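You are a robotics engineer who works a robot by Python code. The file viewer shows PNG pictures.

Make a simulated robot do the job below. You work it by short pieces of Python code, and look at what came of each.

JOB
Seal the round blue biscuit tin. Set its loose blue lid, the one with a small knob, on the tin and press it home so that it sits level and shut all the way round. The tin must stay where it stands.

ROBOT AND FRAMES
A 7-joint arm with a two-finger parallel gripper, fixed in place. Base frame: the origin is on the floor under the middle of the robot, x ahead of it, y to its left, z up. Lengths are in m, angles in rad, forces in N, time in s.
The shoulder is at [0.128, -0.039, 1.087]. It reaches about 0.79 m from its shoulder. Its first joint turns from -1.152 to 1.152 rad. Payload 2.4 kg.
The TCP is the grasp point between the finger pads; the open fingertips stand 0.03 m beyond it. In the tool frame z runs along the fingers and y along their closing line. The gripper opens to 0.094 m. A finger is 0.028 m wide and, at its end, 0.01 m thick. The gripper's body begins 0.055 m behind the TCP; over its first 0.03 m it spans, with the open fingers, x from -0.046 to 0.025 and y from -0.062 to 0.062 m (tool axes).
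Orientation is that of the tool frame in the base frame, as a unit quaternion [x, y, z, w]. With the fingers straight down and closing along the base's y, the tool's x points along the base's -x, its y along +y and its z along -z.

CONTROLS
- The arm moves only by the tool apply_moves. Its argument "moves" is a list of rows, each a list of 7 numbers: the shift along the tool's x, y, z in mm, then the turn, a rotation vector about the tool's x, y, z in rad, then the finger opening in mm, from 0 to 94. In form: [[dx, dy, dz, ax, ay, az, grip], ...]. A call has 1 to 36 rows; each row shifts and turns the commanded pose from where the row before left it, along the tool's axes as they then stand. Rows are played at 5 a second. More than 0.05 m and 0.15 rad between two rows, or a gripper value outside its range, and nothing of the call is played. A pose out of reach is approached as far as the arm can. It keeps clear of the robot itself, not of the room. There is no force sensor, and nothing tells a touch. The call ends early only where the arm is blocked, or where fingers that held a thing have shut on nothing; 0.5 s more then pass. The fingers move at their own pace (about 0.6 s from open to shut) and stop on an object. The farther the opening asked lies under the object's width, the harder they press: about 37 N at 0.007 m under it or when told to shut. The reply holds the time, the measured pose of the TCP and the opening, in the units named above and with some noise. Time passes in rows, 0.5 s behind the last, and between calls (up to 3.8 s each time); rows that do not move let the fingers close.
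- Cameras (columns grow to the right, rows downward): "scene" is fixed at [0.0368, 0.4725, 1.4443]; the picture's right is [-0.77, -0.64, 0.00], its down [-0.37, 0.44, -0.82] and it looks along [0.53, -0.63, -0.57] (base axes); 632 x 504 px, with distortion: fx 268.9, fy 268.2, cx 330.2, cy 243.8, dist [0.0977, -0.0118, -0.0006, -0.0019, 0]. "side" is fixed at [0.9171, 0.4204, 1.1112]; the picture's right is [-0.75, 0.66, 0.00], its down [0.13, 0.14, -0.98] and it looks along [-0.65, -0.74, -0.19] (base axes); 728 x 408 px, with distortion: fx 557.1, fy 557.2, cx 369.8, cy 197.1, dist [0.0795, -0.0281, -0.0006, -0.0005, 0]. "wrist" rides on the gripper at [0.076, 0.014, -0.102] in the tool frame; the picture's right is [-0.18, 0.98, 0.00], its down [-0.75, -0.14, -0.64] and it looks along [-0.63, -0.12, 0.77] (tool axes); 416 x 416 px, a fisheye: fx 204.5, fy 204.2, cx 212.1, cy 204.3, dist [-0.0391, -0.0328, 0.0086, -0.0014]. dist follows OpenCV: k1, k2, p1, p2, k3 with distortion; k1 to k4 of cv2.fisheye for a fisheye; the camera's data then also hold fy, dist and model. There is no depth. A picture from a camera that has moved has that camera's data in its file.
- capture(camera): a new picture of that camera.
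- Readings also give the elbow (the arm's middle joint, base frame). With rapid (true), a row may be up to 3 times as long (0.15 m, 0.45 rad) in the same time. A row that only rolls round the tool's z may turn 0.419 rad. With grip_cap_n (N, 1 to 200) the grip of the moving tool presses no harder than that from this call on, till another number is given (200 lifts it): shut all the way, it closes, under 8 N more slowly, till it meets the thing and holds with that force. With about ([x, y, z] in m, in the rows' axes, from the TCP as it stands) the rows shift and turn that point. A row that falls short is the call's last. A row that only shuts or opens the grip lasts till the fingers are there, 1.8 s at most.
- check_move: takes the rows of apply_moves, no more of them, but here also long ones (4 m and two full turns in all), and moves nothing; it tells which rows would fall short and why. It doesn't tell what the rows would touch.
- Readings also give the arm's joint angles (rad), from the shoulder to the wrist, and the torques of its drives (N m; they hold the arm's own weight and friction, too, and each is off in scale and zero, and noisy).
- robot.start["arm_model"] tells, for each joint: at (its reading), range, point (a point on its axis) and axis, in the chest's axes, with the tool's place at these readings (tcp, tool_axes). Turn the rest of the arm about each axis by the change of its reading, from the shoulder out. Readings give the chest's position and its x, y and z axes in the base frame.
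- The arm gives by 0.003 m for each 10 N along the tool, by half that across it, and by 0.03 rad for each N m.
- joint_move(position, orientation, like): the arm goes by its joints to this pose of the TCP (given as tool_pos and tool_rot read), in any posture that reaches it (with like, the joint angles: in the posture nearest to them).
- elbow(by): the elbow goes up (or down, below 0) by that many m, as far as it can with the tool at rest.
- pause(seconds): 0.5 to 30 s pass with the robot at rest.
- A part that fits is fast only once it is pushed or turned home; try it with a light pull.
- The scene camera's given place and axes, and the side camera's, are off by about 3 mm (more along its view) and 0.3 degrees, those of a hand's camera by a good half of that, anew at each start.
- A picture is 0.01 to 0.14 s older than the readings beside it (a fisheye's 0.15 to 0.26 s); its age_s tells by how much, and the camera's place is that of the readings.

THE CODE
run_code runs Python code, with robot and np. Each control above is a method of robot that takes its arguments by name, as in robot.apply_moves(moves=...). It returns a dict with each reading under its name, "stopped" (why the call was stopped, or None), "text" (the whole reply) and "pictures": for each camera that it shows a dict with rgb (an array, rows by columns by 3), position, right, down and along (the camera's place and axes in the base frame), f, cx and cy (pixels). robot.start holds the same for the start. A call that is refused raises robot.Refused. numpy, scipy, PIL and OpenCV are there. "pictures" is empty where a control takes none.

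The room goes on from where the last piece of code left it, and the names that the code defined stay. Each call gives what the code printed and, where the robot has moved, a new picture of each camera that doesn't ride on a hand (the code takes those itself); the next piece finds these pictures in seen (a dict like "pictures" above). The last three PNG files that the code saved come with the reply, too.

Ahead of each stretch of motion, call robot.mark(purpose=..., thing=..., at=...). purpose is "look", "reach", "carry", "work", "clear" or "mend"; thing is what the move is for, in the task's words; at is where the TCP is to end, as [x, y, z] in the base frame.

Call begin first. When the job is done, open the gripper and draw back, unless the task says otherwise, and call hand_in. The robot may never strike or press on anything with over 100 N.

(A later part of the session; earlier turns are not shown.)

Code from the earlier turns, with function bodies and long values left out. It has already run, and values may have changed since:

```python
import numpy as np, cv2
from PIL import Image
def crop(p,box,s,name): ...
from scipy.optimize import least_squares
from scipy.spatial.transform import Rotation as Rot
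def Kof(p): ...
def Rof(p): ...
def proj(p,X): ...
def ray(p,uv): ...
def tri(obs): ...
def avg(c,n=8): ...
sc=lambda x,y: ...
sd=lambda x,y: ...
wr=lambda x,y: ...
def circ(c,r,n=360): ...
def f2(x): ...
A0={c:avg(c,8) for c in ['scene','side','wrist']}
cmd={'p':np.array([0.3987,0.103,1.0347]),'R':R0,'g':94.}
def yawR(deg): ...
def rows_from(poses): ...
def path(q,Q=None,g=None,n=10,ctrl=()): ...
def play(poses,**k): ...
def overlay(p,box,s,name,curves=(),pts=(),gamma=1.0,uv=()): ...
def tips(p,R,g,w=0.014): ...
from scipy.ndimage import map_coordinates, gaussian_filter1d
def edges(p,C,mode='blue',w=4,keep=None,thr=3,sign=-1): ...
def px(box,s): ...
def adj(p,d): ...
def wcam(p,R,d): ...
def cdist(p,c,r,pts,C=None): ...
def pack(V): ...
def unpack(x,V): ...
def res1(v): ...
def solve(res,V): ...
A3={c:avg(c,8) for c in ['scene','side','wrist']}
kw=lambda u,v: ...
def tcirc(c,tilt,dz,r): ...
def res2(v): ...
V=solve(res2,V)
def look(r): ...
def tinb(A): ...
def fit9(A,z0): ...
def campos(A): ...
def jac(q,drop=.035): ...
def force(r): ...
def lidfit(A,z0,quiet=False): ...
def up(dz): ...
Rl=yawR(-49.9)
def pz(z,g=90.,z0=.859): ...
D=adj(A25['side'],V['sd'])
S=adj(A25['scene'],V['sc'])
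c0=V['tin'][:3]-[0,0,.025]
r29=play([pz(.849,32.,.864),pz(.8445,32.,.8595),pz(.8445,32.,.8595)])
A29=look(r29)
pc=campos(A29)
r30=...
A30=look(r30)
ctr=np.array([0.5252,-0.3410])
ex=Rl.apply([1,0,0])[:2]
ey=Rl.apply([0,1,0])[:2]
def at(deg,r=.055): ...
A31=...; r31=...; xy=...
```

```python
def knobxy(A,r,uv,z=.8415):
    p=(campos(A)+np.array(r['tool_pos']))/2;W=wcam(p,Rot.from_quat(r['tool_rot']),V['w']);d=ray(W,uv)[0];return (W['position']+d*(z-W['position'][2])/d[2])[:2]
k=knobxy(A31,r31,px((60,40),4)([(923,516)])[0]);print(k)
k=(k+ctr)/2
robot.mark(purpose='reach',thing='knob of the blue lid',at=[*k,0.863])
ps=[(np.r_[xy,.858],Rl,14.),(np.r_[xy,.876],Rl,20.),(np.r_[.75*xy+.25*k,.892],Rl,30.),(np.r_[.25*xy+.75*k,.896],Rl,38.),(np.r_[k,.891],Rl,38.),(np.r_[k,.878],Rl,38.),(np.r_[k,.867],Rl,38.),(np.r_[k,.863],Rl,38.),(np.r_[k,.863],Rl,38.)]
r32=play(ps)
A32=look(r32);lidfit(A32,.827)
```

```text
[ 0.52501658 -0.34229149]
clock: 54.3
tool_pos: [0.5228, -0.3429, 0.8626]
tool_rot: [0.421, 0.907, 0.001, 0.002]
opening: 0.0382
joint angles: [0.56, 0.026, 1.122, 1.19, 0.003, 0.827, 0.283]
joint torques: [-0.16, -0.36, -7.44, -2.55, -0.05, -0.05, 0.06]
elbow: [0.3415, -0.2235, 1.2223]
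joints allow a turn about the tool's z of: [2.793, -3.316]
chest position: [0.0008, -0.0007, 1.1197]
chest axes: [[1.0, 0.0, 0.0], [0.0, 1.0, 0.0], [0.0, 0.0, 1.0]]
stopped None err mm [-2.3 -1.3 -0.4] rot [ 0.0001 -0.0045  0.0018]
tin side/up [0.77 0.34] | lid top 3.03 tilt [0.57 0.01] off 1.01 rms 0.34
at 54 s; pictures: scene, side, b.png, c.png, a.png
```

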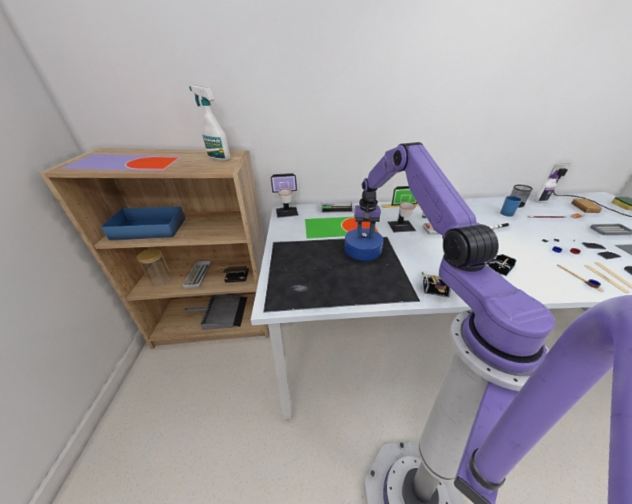

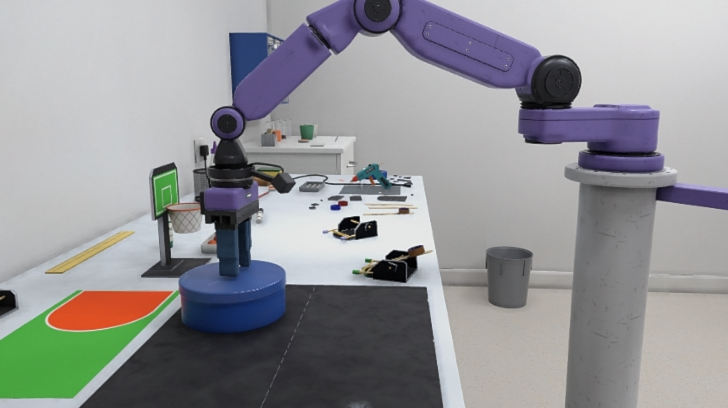

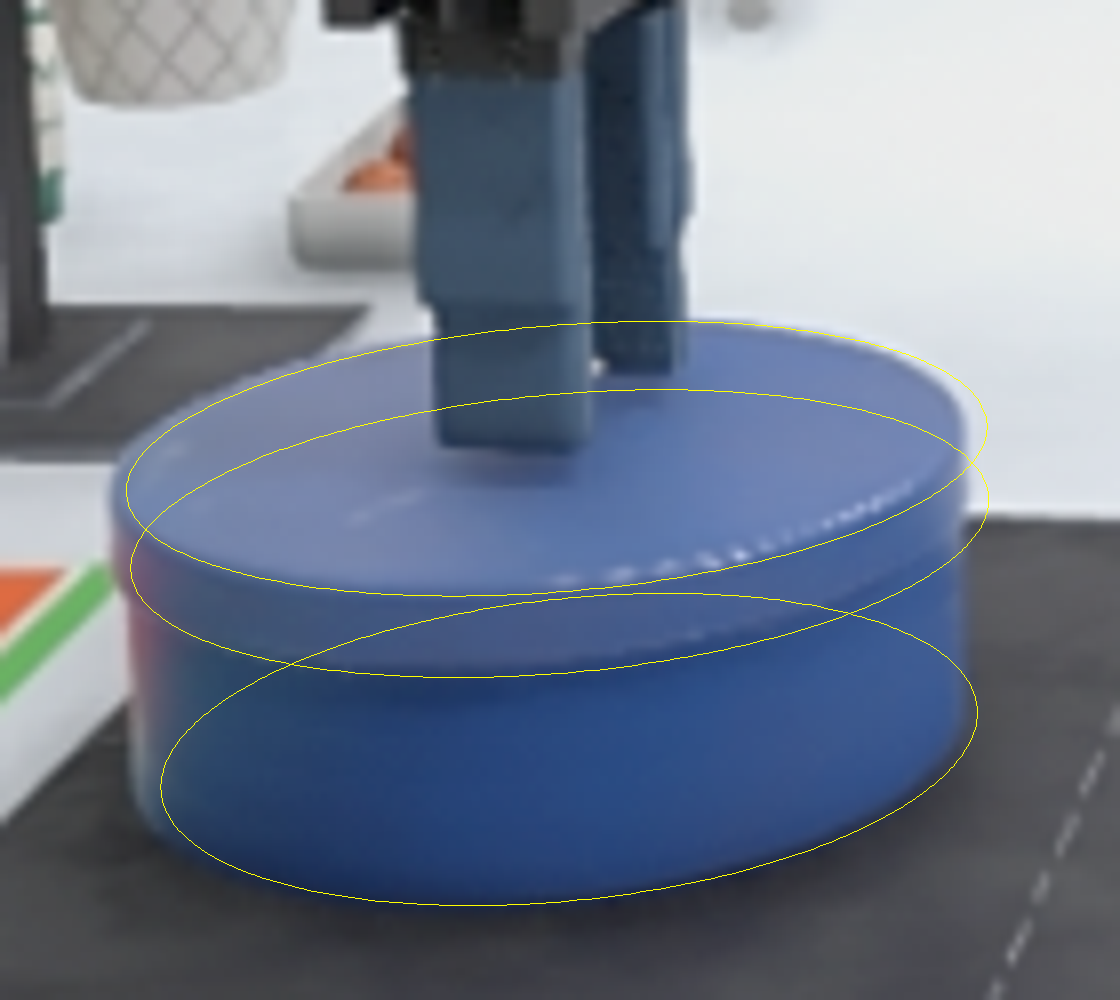

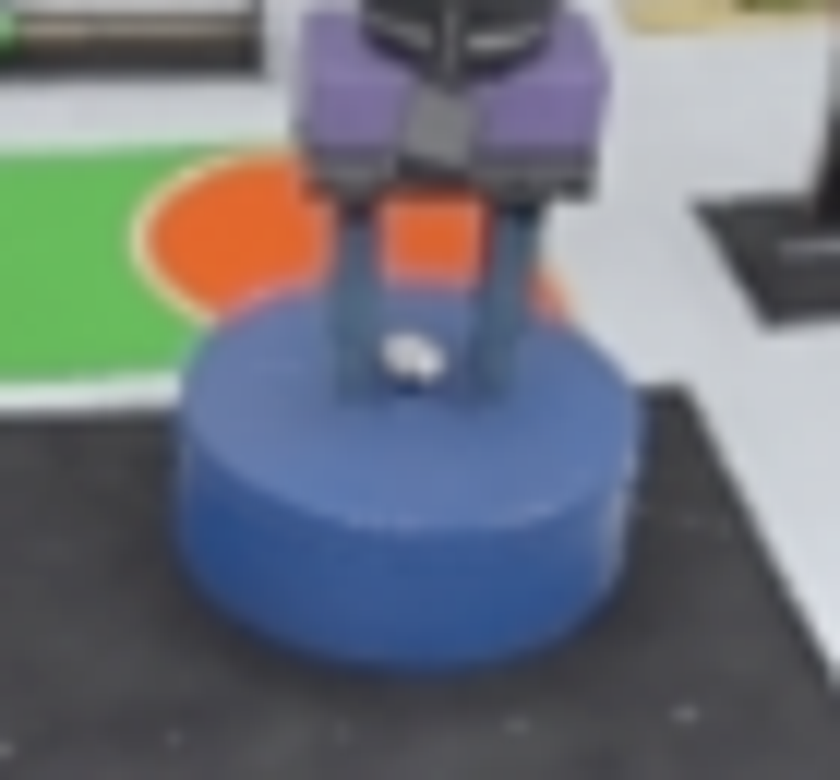

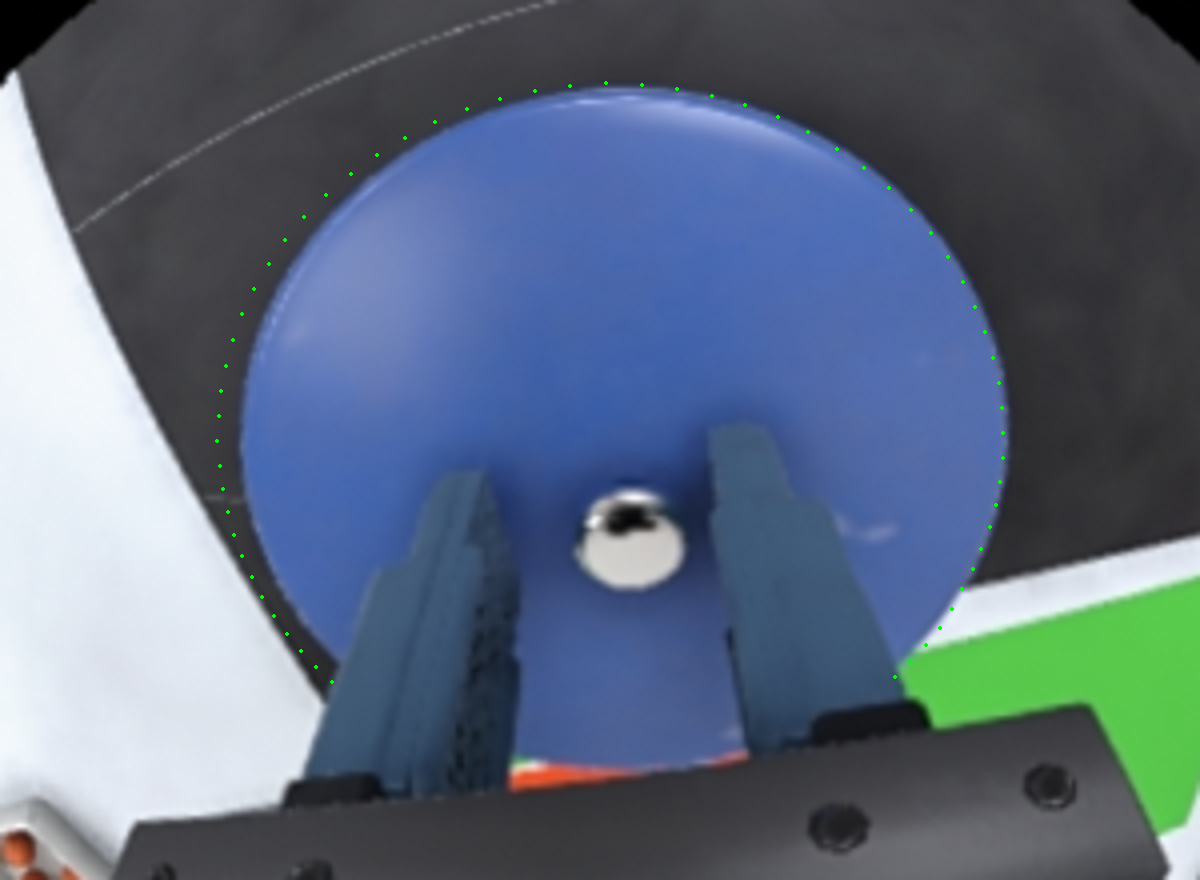

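```python
q=cmd['p']+np.r_[ey*.0024,0];xy=q[:2].copy()
robot.mark(purpose='reach',thing='knob of the blue lid',at=list(q))
r33=play([(q,Rl,32.),(q,Rl,0.)],grip_cap_n=6);force(r33)
A33=look(r33);lidfit(A33,.827)
robot.mark(purpose='work',thing='blue lid',at=list(q+[0,0,.003]))
for i in range(3):
    q=q+[0,0,.001]
    r34=play([(q,Rl,0.)]*2);force(r34)
    A34=look(r34);lidfit(A34,.828+i*.001)
```

```text
clock: 55.8
tool_pos: [0.5255, -0.3422, 0.8625]
tool_rot: [0.421, 0.907, 0.001, 0.002]
opening: 0.0204
joint angles: [0.559, 0.024, 1.126, 1.182, 0.003, 0.831, 0.286]
joint torques: [0.17, 0.14, -7.18, -2.58, -0.09, 0.07, -0.03]
elbow: [0.3428, -0.2238, 1.2234]
joints allow a turn about the tool's z of: [2.793, -3.316]
chest position: [0.0008, -0.0007, 1.1197]
chest axes: [[1.0, 0.0, 0.0], [0.0, 1.0, 0.0], [0.0, 0.0, 1.0]]
stopped None err mm [-1.4 -2.1 -0.5] rot [ 0.0001 -0.0045  0.0018]
F on lid [-0.2 -0.3 -1. ] res [ 0.04 -0.04 -0.03  0.04  0.   -0.01 -0.02] chest [0.0, 0.0, 1.0] z 0.8625
tin side/up [0.8  0.35] | lid top 3.05 tilt [0.54 0.02] off 1.05 rms 0.35
clock: 56.4
tool_pos: [0.5244, -0.3414, 0.8634]
tool_rot: [0.421, 0.907, 0.001, 0.002]
opening: 0.0204
joint angles: [0.559, 0.024, 1.122, 1.183, 0.003, 0.833, 0.286]
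joint torques: [-0.05, -0.1, -7.06, -2.81, -0.04, 0.01, 0.0]
elbow: [0.3426, -0.2218, 1.2224]
joints allow a turn about the tool's z of: [2.793, -3.316]
chest position: [0.0008, -0.0007, 1.1197]
chest axes: [[1.0, 0.0, 0.0], [0.0, 1.0, 0.0], [0.0, 0.0, 1.0]]
stopped None err mm [-2.5 -1.3 -0.6] rot [ 0.0001 -0.0045  0.0018]
F on lid [ 0.3 -0.2 -1.2] res [ 0.05 -0.1   0.07 -0.1  -0.01  0.02  0.01] chest [0.0, 0.0, 1.0] z 0.8634
tin side/up [0.68 0.38] | lid top 4.44 tilt [ 0.59 -0.07] off 1.0 rms 0.33
clock: 57.0
tool_pos: [0.5247, -0.3416, 0.8652]
tool_rot: [0.421, 0.907, 0.0, 0.002]
opening: 0.0204
joint angles: [0.557, 0.024, 1.122, 1.176, 0.003, 0.84, 0.286]
joint torques: [-0.18, -0.06, -7.93, -2.83, 0.03, -0.08, -0.03]
elbow: [0.3419, -0.2219, 1.221]
joints allow a turn about the tool's z of: [2.793, -3.316]
chest position: [0.0008, -0.0007, 1.1197]
chest axes: [[1.0, 0.0, 0.0], [0.0, 1.0, 0.0], [0.0, 0.0, 1.0]]
stopped None err mm [-2.2 -1.5  0.2] rot [-0.0017 -0.0036  0.0018]
F on lid [ 0.5 -0.1  0. ] res [ 0.04  0.04 -0.14  0.21  0.03 -0.04 -0.02] chest [0.0, 0.0, 1.0] z 0.8652
tin side/up [0.86 0.34] | lid top 5.15 tilt [0.64 0.31] off 1.74 rms 0.34
clock: 57.6
tool_pos: [0.5249, -0.341, 0.8654]
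tool_rot: [0.421, 0.907, 0.001, 0.002]
opening: 0.0204
joint angles: [0.557, 0.024, 1.121, 1.178, 0.003, 0.841, 0.288]
joint torques: [-0.53, -0.42, -7.71, -3.07, 0.03, -0.02, 0.06]
elbow: [0.3444, -0.2229, 1.2234]
joints allow a turn about the tool's z of: [2.793, -3.316]
chest position: [0.0008, -0.0007, 1.1197]
chest axes: [[1.0, 0.0, 0.0], [0.0, 1.0, 0.0], [0.0, 0.0, 1.0]]
stopped None err mm [-2.  -0.9 -0.6] rot [ 0.0001 -0.0045  0.0018]
F on lid [ 0.7  0.3 -0. ] res [-0.04 -0.11  0.04 -0.06 -0.05  0.01  0.07] chest [0.0, 0.0, 1.0] z 0.8654
tin side/up [0.96 0.34] | lid top 6.09 tilt [0.6  0.13] off 1.39 rms 0.31
at 58 s; pictures: scene, side, b.png, c.png, a.png
```

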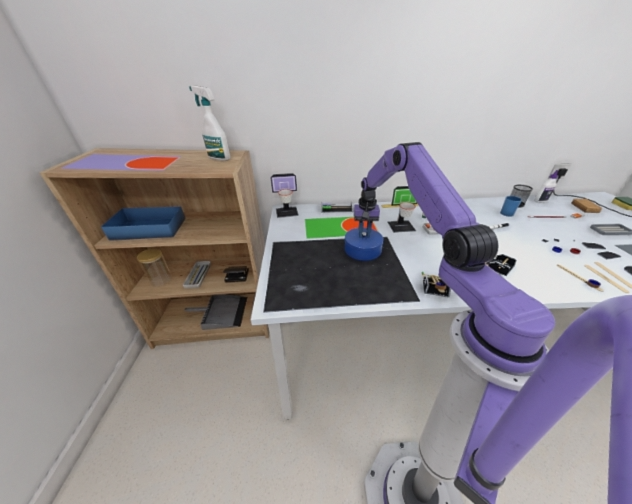

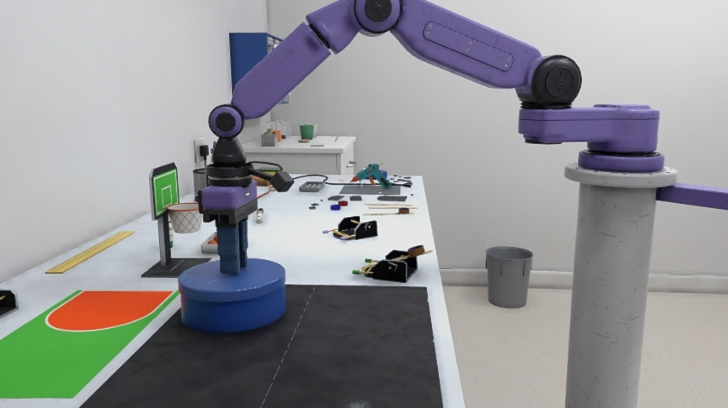

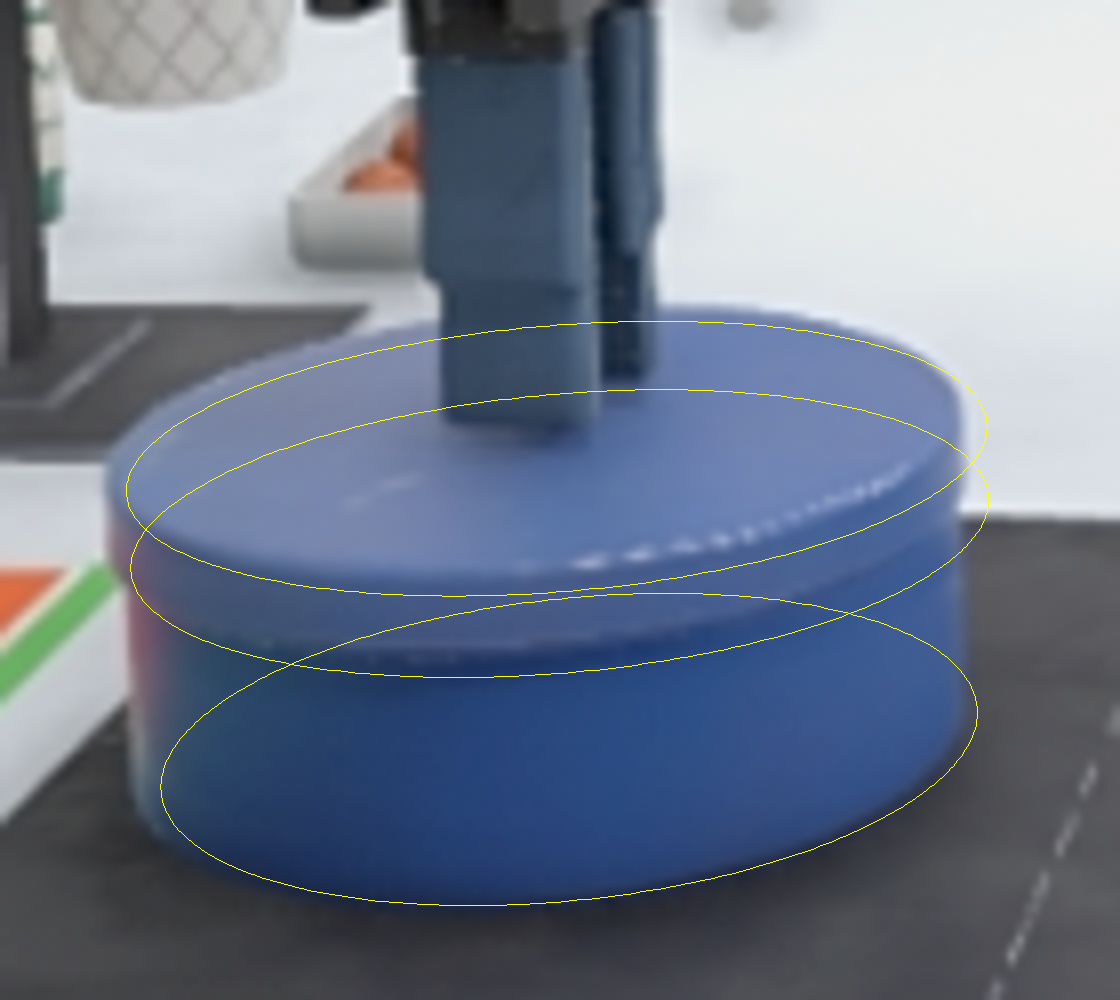

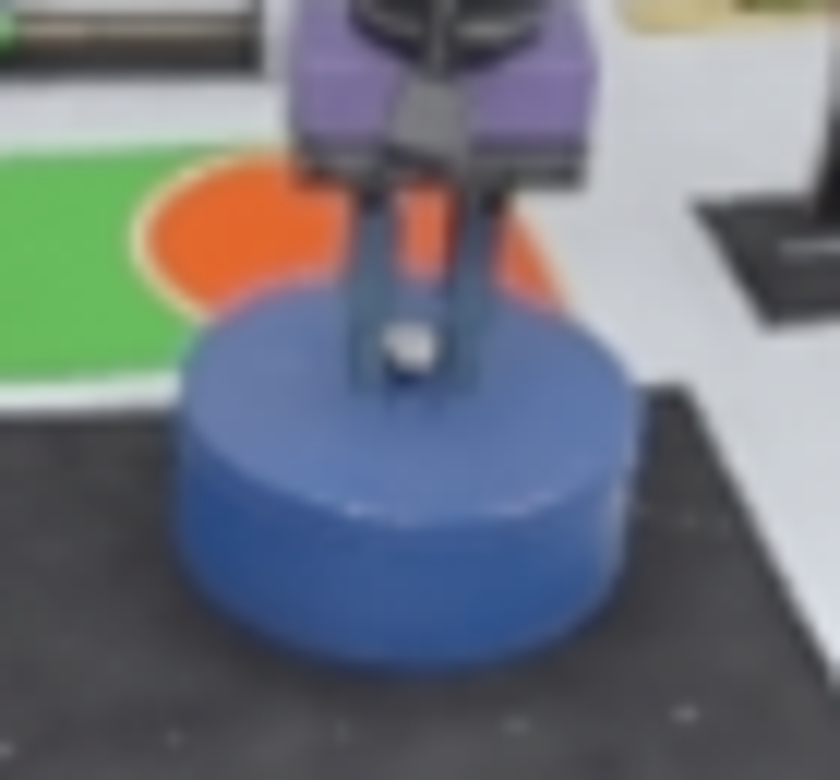

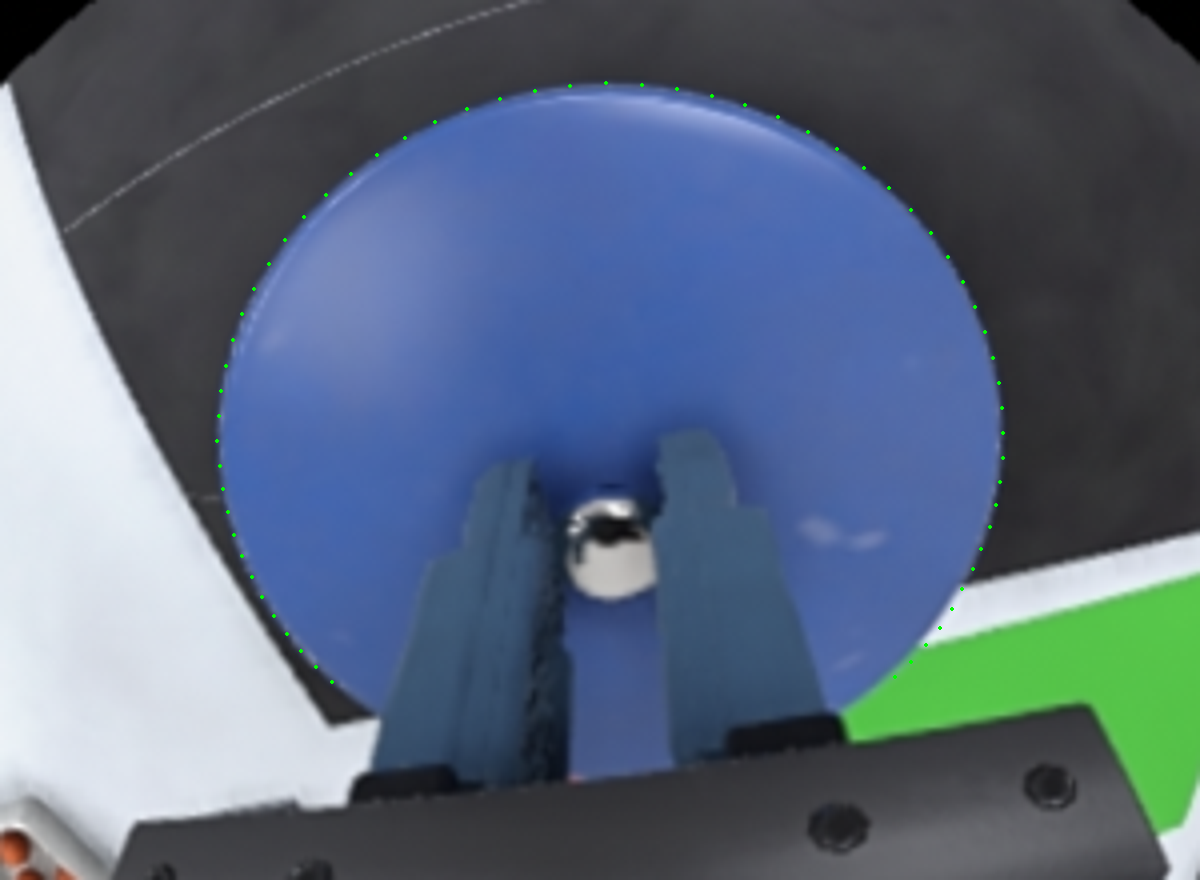

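```python
cmd['p']=np.array([0.5249,-0.3412,0.8655]);cmd['R']=Rot.from_quat(r34['tool_rot']);xy=np.array([0.5245,-0.3412])
robot.mark(purpose='mend',thing='blue lid',at=[*xy,0.893])
ps=path([*xy,.893],n=4);r35=play(ps+ps[-1:],grip_cap_n=200)
A35=look(r35);fit9(A35,.8565);print(campos(A35))
sh={}
for cam,box in [('side',(178,296,294,336)),('scene',(342,249,387,264))]:
    a=A3[cam]['rgb'].astype(float);b=A35[cam]['rgb'].astype(float)
    yy,xx=np.mgrid[box[1]:box[3],box[0]:box[2]]
    f=lambda x:np.concatenate([(map_coordinates(b[...,k],[yy+x[1],xx+x[0]],order=3)*x[2]-a[yy,xx,k]).ravel() for k in (0,2)])
    sh[cam]=least_squares(f,[-1,0.1,1],diff_step=1e-3,loss='soft_l1',f_scale=3).x
s=least_squares(lambda d:np.r_[(proj(D,c0+[*d,0])-proj(D,c0))[0]-sh['side'][:2],(proj(S,c0+[*d,0])-proj(S,c0))[0]-sh['scene'][:2]],[0,0],x_scale=.001);print('tin moved',s.x*1000,s.fun)
```

```text
clock: 58.7
tool_pos: [0.5278, -0.3402, 0.893]
tool_rot: [0.421, 0.907, 0.0, 0.002]
opening: 0.0195
joint angles: [0.553, 0.026, 1.054, 1.197, 0.002, 0.888, 0.29]
joint torques: [-0.09, -0.01, -7.31, -3.01, -0.01, 0.1, 0.02]
elbow: [0.3366, -0.2151, 1.2407]
joints allow a turn about the tool's z of: [2.793, -3.316]
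chest position: [0.0008, -0.0007, 1.1197]
chest axes: [[1.0, 0.0, 0.0], [0.0, 1.0, 0.0], [0.0, 0.0, 1.0]]
stopped None err mm [3.3 1.  0. ] rot [-0.0018  0.0008 -0.    ]
lid - tin0 [ 4.1 -1.1 33.9]
[ 0.52737932 -0.33857217  0.89451667]
tin moved [ 3.56706318 -1.21962449] [-0.01754896 -0.05975236 -0.03964315  0.10283522]
at 59 s; pictures: scene, side, b.png, c.png, a.png
```

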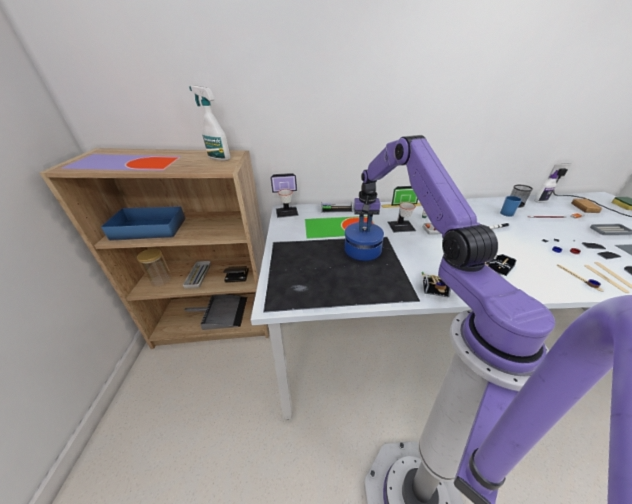

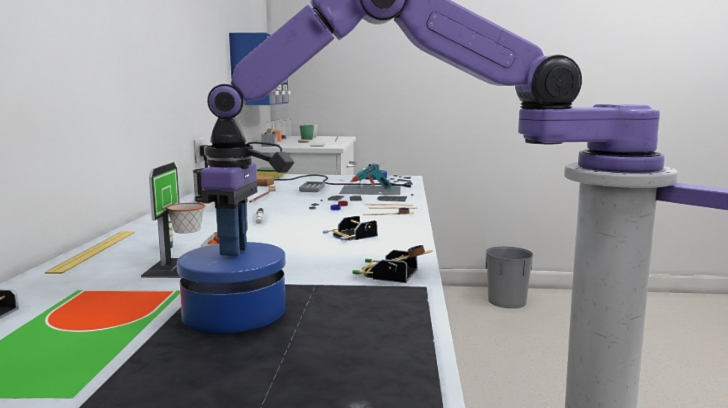

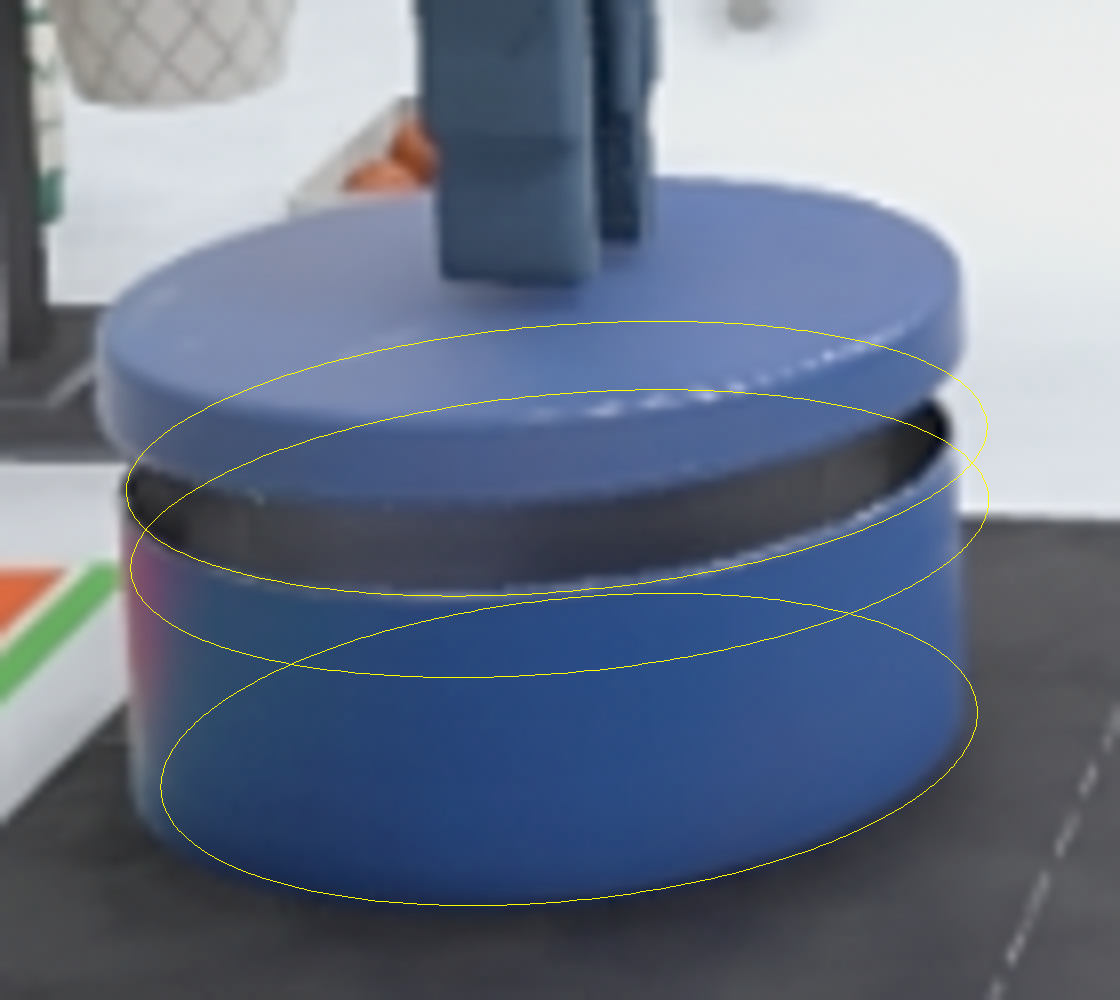

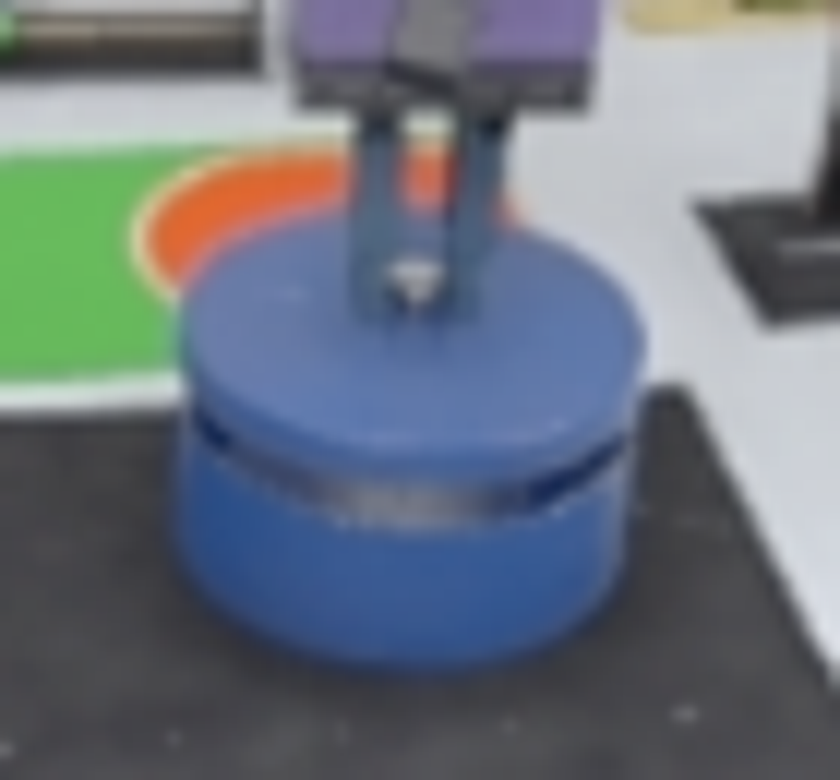

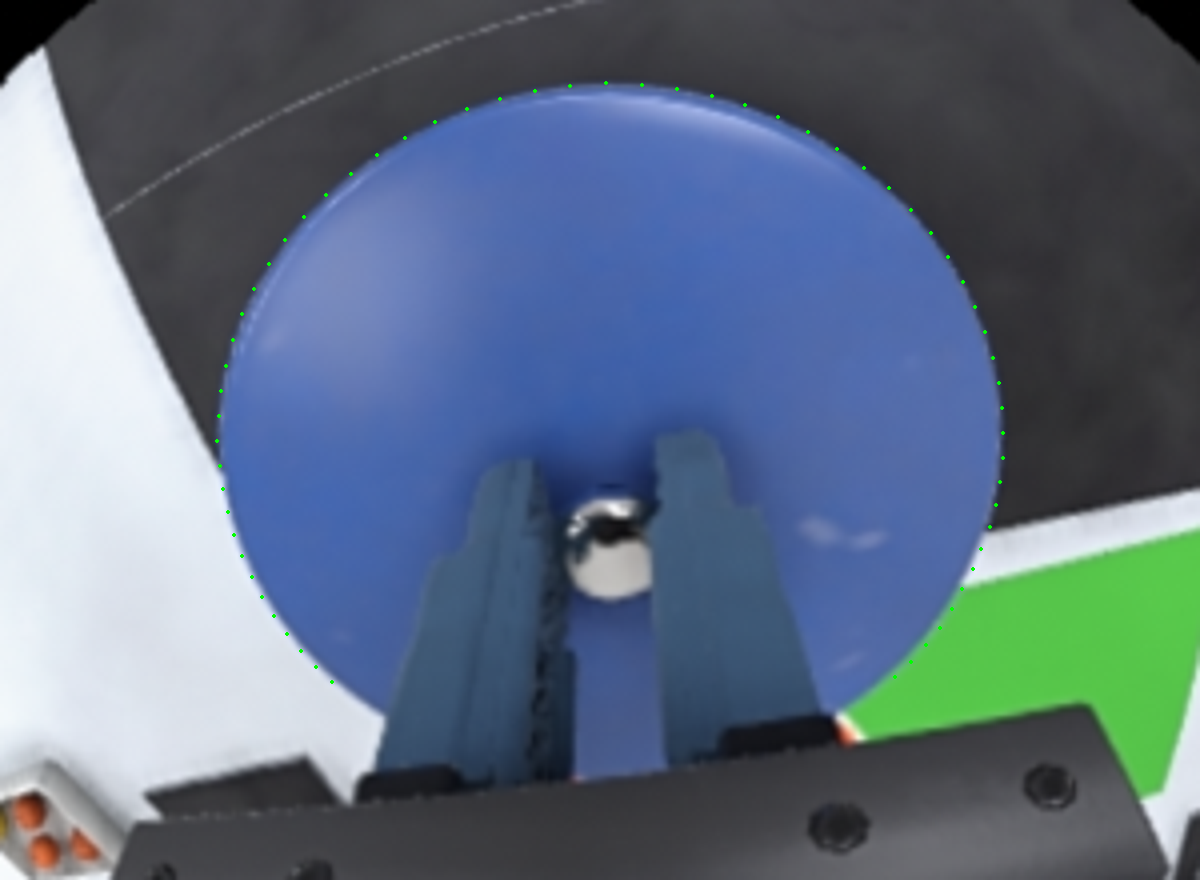

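```python
off=np.array([.0026,.0014,0]);cmd['p']=cmd['p']+off;xy=xy+off[:2]+[-.0008,-.0007]
robot.mark(purpose='work',thing='blue lid',at=[*xy,0.8615])
r36=play([pz(z,0.,.8615) for z in [.889,.881,.873,.865,.857,.851,.849,.849,.849,.849]]);force(r36)
A36=look(r36);lidfit(A36,.827)
```

```text
clock: 60.7
tool_pos: [0.5247, -0.3396, 0.8626]
tool_rot: [0.421, 0.907, 0.0, 0.004]
opening: 0.0195
joint angles: [0.552, 0.031, 1.126, 1.185, 0.002, 0.822, 0.286]
joint torques: [0.38, 0.31, 0.48, 0.74, -0.16, -0.48, 0.0]
elbow: [0.3411, -0.2204, 1.2219]
joints allow a turn about the tool's z of: [2.793, -3.316]
chest position: [0.0004, -0.0004, 1.1197]
chest axes: [[1.0, 0.0, 0.0004], [0.0, 1.0, -0.0003], [-0.0004, 0.0003, 1.0]]
stopped None err mm [ 0.5 -0.4 13.6] rot [-0.0035 -0.0028 -0.    ]
F on lid [  1.4  -1.8 -18.4] res [ 0.02 -0.04 -0.3   0.43 -0.   -0.08  0.01] chest [-0.0004, 0.0003, 1.0] z 0.8626
tin side/up [1.22 0.21] | lid top 2.85 tilt [0.56 0.05] off 1.12 rms 0.34
at 61 s; pictures: scene, side, b.png, c.png, a.png
```

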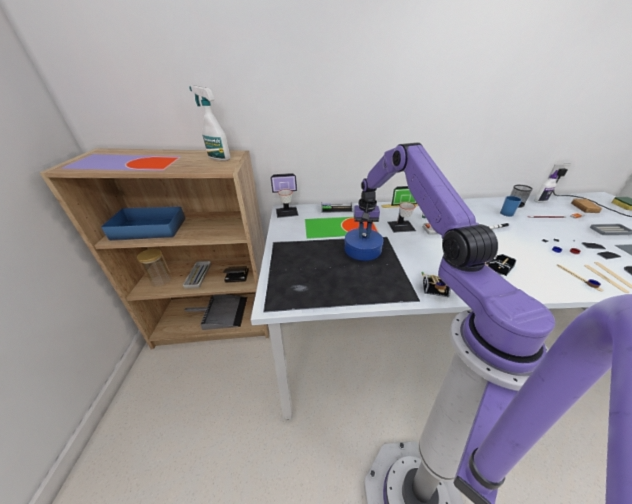

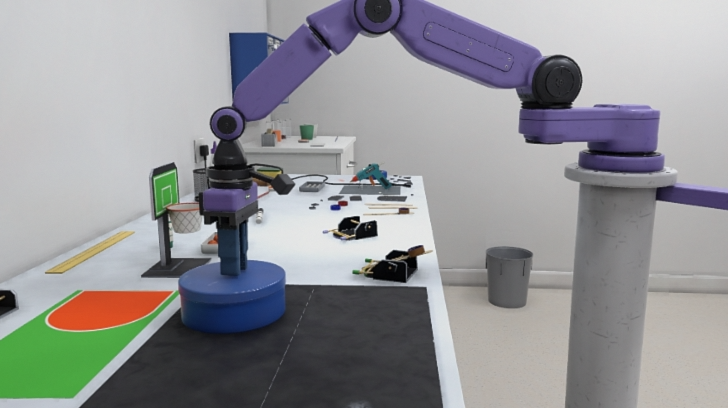

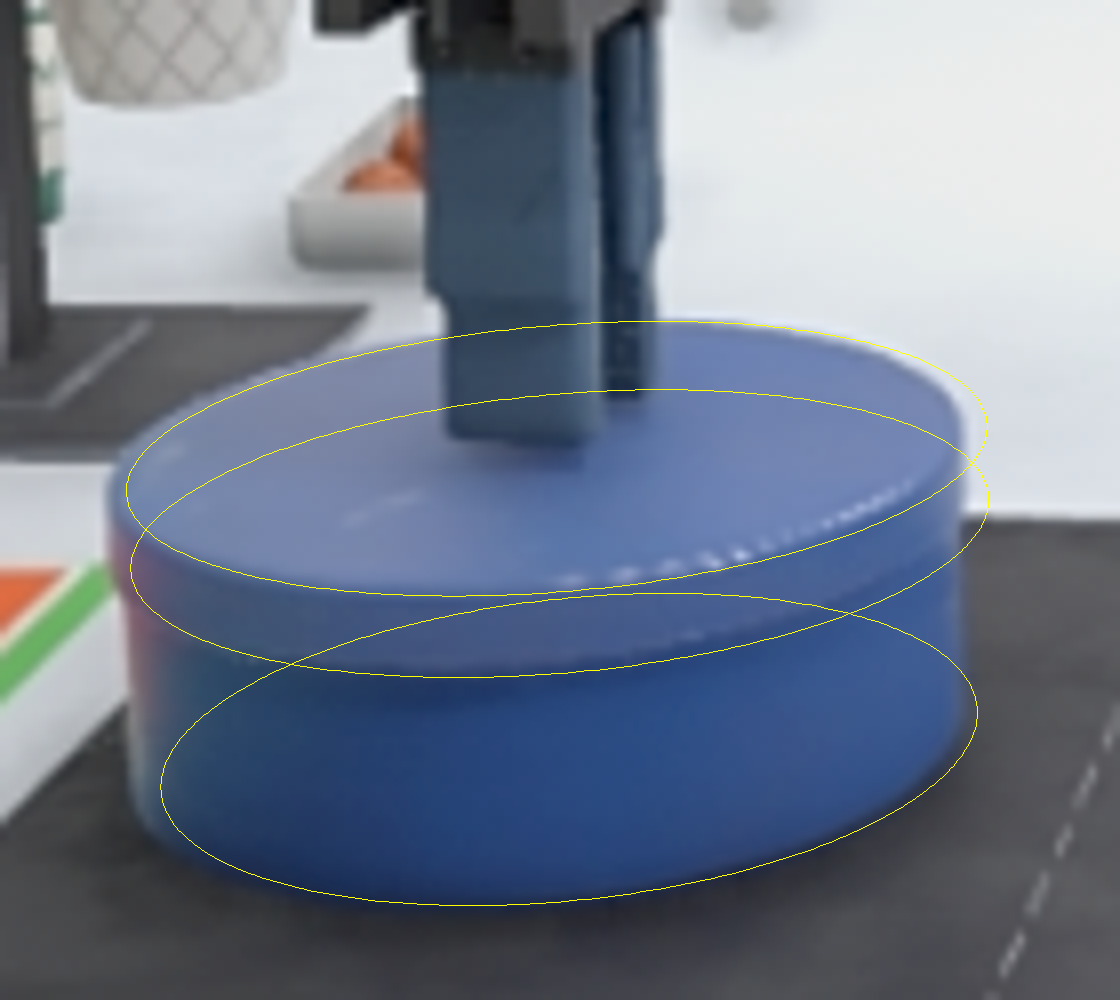

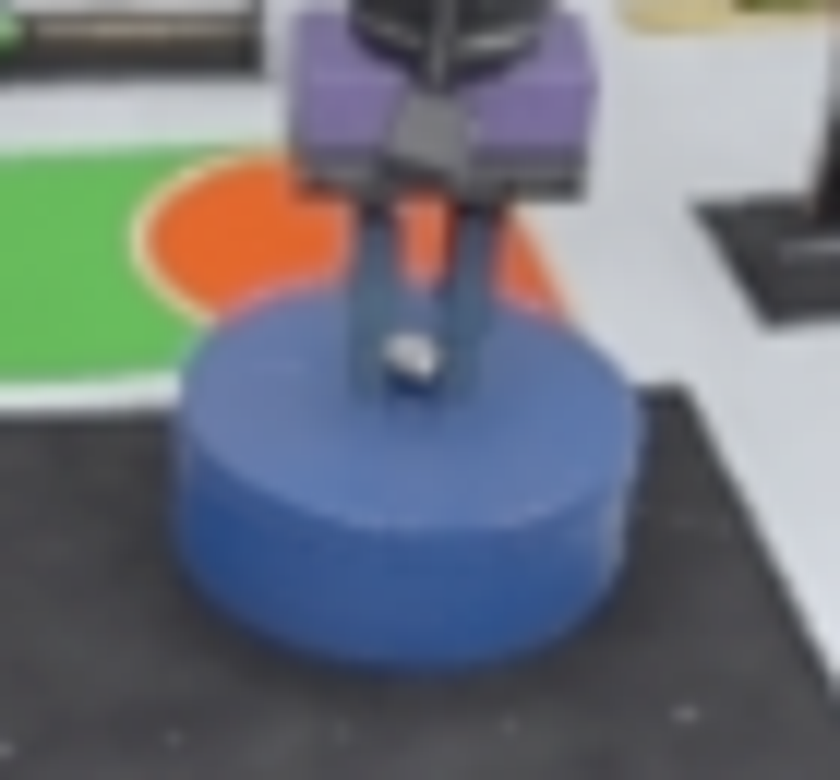

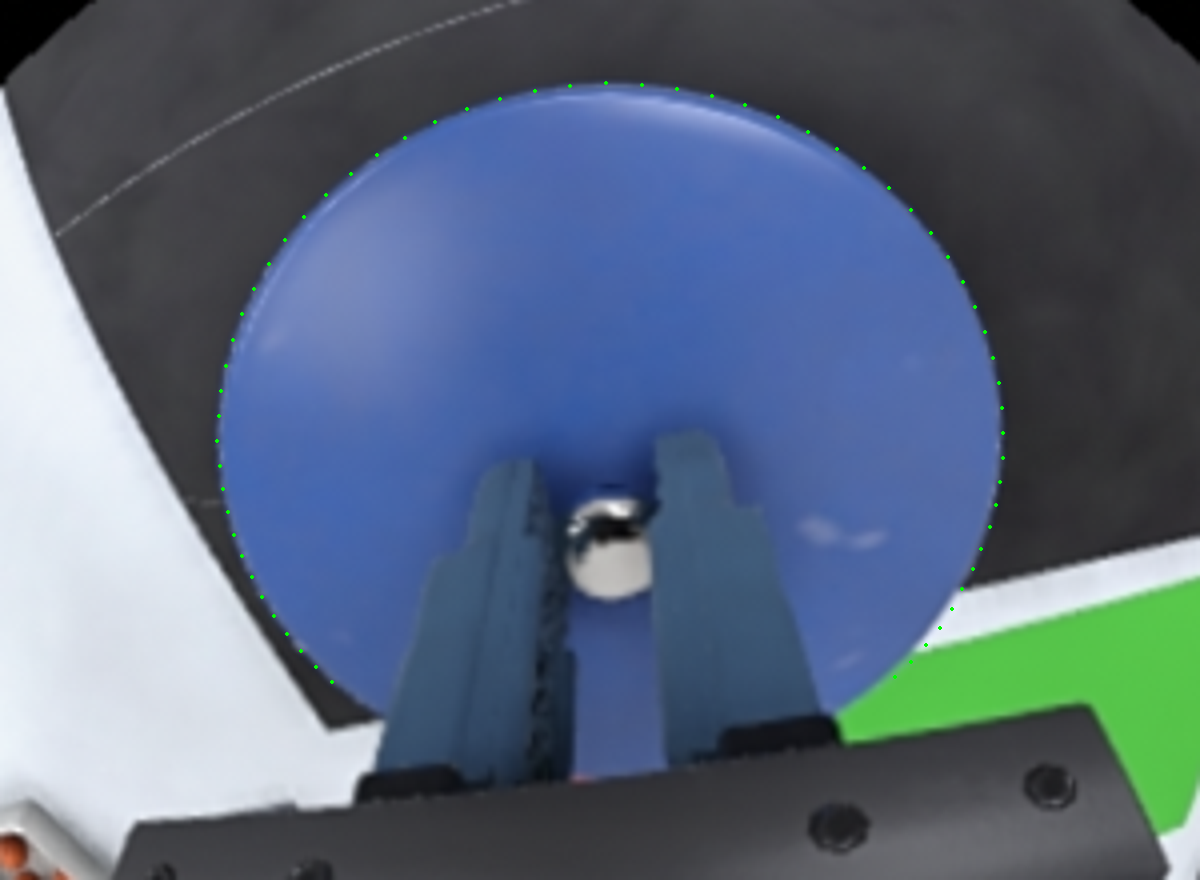

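```python
tgt=[xy[0]-.025,xy[1]+.02,0.99]
robot.mark(purpose='clear',thing='blue lid',at=tgt)
r37=play([pz(.852,0.,.8615),pz(.855,0.,.8615),pz(.855,44.,.8615)]);force(r37)
if r37['stopped']:
    cmd['p']=np.array(r37['tool_pos'])
if r37['opening']>.034:
    r38=play(path(tgt,n=8,ctrl=[[*xy,.90],[*xy,.95]]))
    A38=look(r38);lidfit(A38,.827)
    Image.fromarray(np.vstack([A0['side']['rgb'],A38['side']['rgb']])).save('c.png')
    overlay(A38['side'],(165,230,305,345),8,'b.png',gamma=.7)
    crop(A38['wrist'],(0,0,416,416),2,'a.png')
```

```text
clock: 61.8
tool_pos: [0.5256, -0.3391, 0.8592]
tool_rot: [0.421, 0.907, 0.001, 0.002]
opening: 0.0432
joint angles: [0.55, 0.03, 1.133, 1.18, 0.003, 0.826, 0.288]
joint torques: [0.84, 0.89, -5.03, -1.91, -0.32, 0.08, 0.02]
elbow: [0.3432, -0.222, 1.22]
joints allow a turn about the tool's z of: [2.793, -3.316]
chest position: [0.0007, -0.0006, 1.1197]
chest axes: [[1.0, 0.0, 0.0001], [0.0, 1.0, -0.0001], [-0.0001, 0.0001, 1.0]]
stopped None err mm [0.4 0.7 4.2] rot [0. 0. 0.]
F on lid [-0.8 -1.4 -5.1] res [-0.09  0.09  0.1  -0.15 -0.01  0.03  0.03] chest [-0.0001, 0.0001, 1.0] z 0.8592
clock: 63.8
tool_pos: [0.5005, -0.3213, 0.9902]
tool_rot: [0.421, 0.907, 0.002, 0.001]
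opening: 0.0435
joint angles: [0.593, -0.03, 0.761, 1.382, 0.003, 0.995, 0.304]
joint torques: [-0.27, -0.09, -6.24, -3.18, 0.0, 0.11, 0.01]
elbow: [0.2973, -0.193, 1.3117]
joints allow a turn about the tool's z of: [2.793, -3.316]
chest position: [0.0008, -0.0007, 1.1197]
chest axes: [[1.0, 0.0, 0.0], [0.0, 1.0, 0.0], [0.0, 0.0, 1.0]]
stopped None err mm [-0.8 -0.8  0.2] rot [0.0027 0.001  0.    ]
tin side/up [1.   0.76] | lid top 3.32 tilt [ 0.65 -0.06] off 1.06 rms 0.34
at 64 s; pictures: scene, side, c.png, b.png, a.png
```

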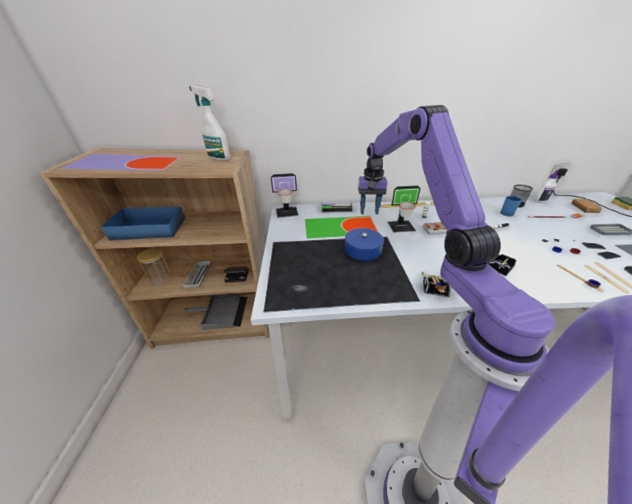

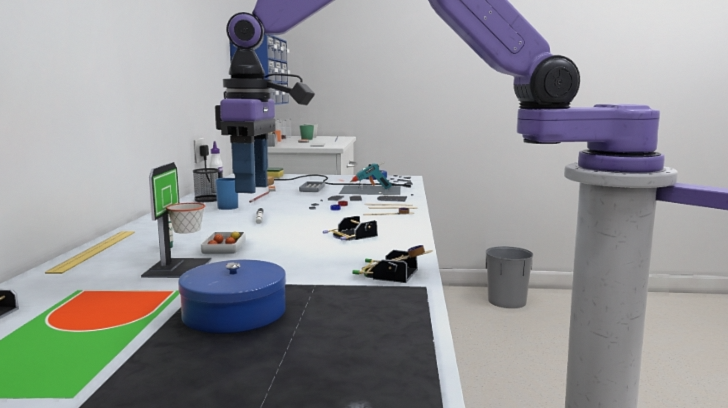

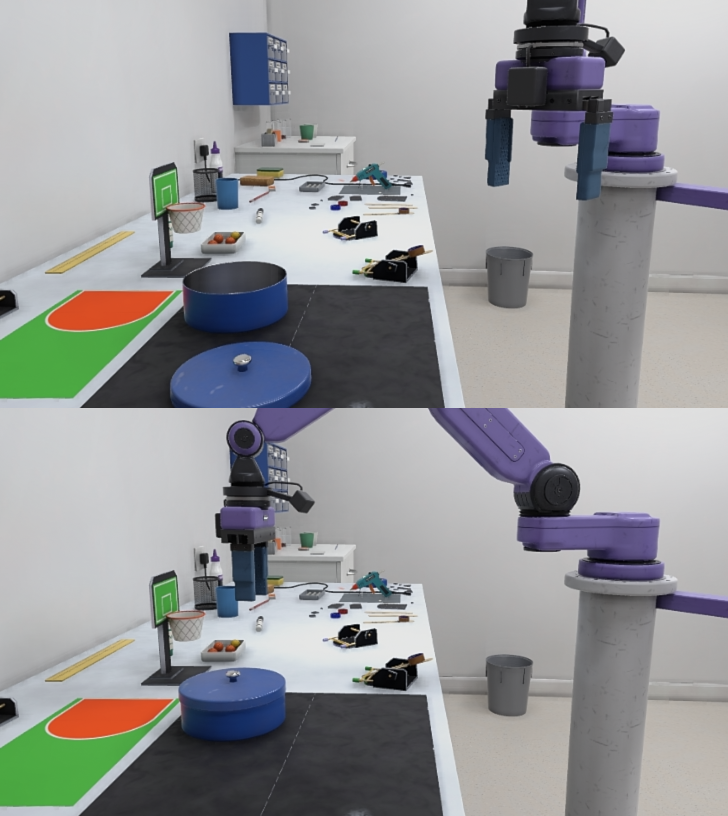

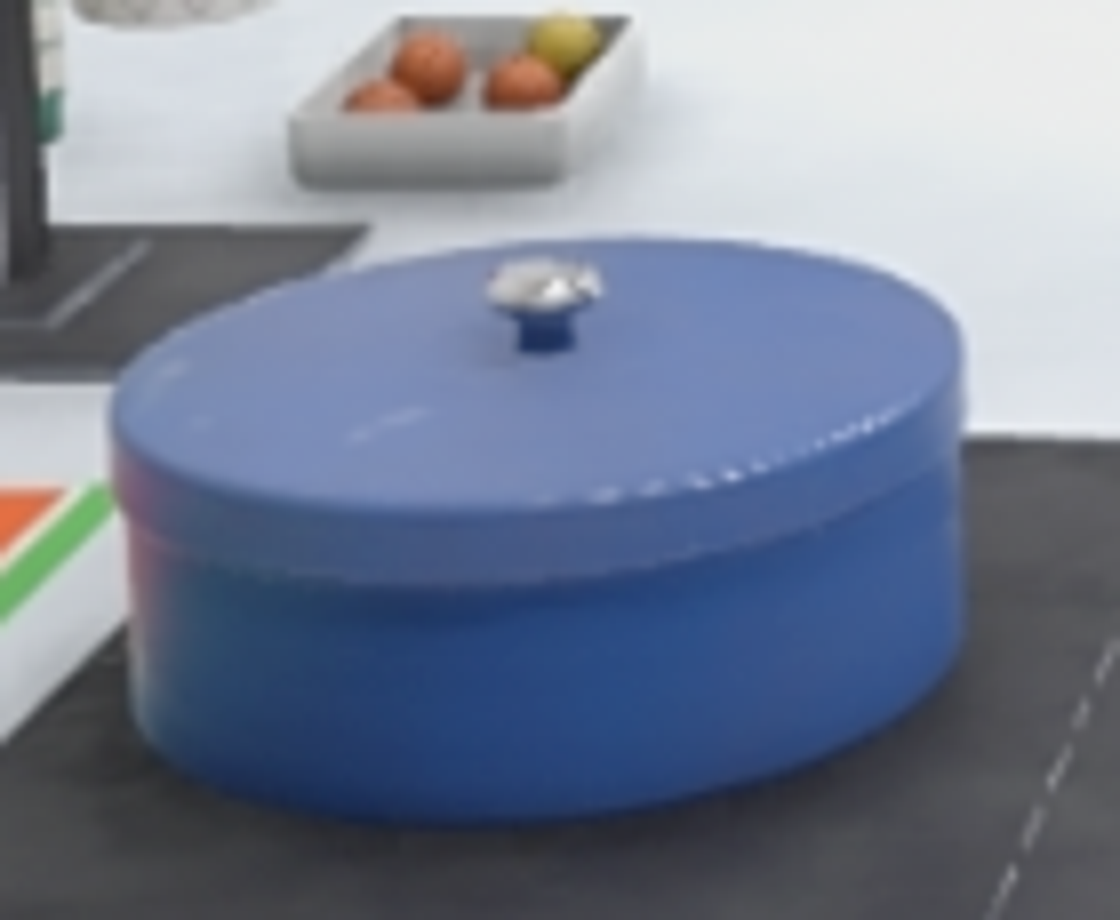

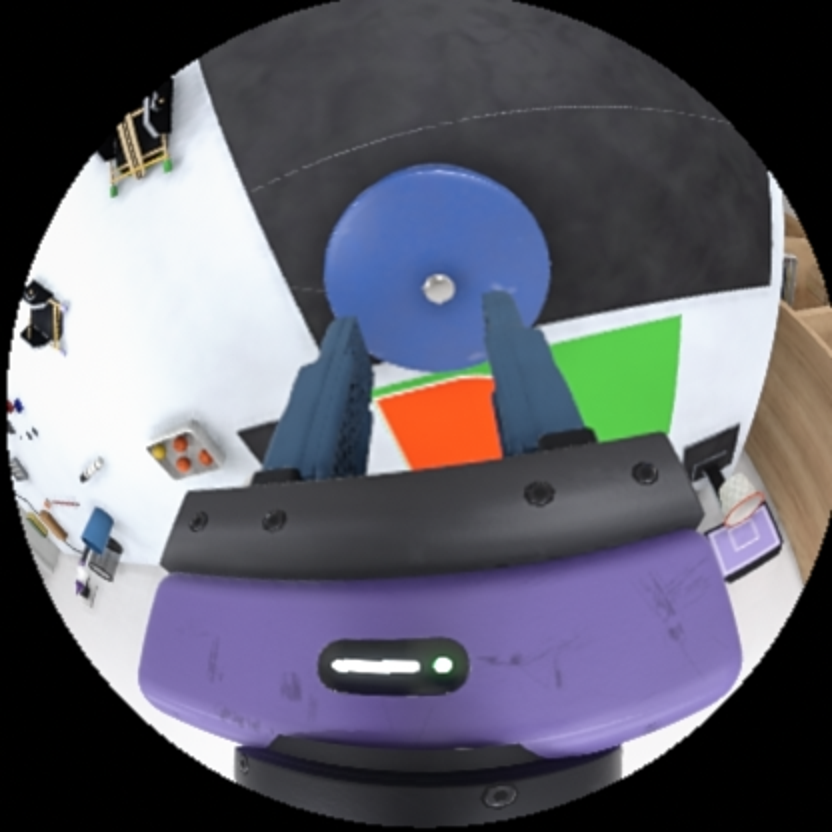

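Request:
hand_in()

```text
Handed in.
```

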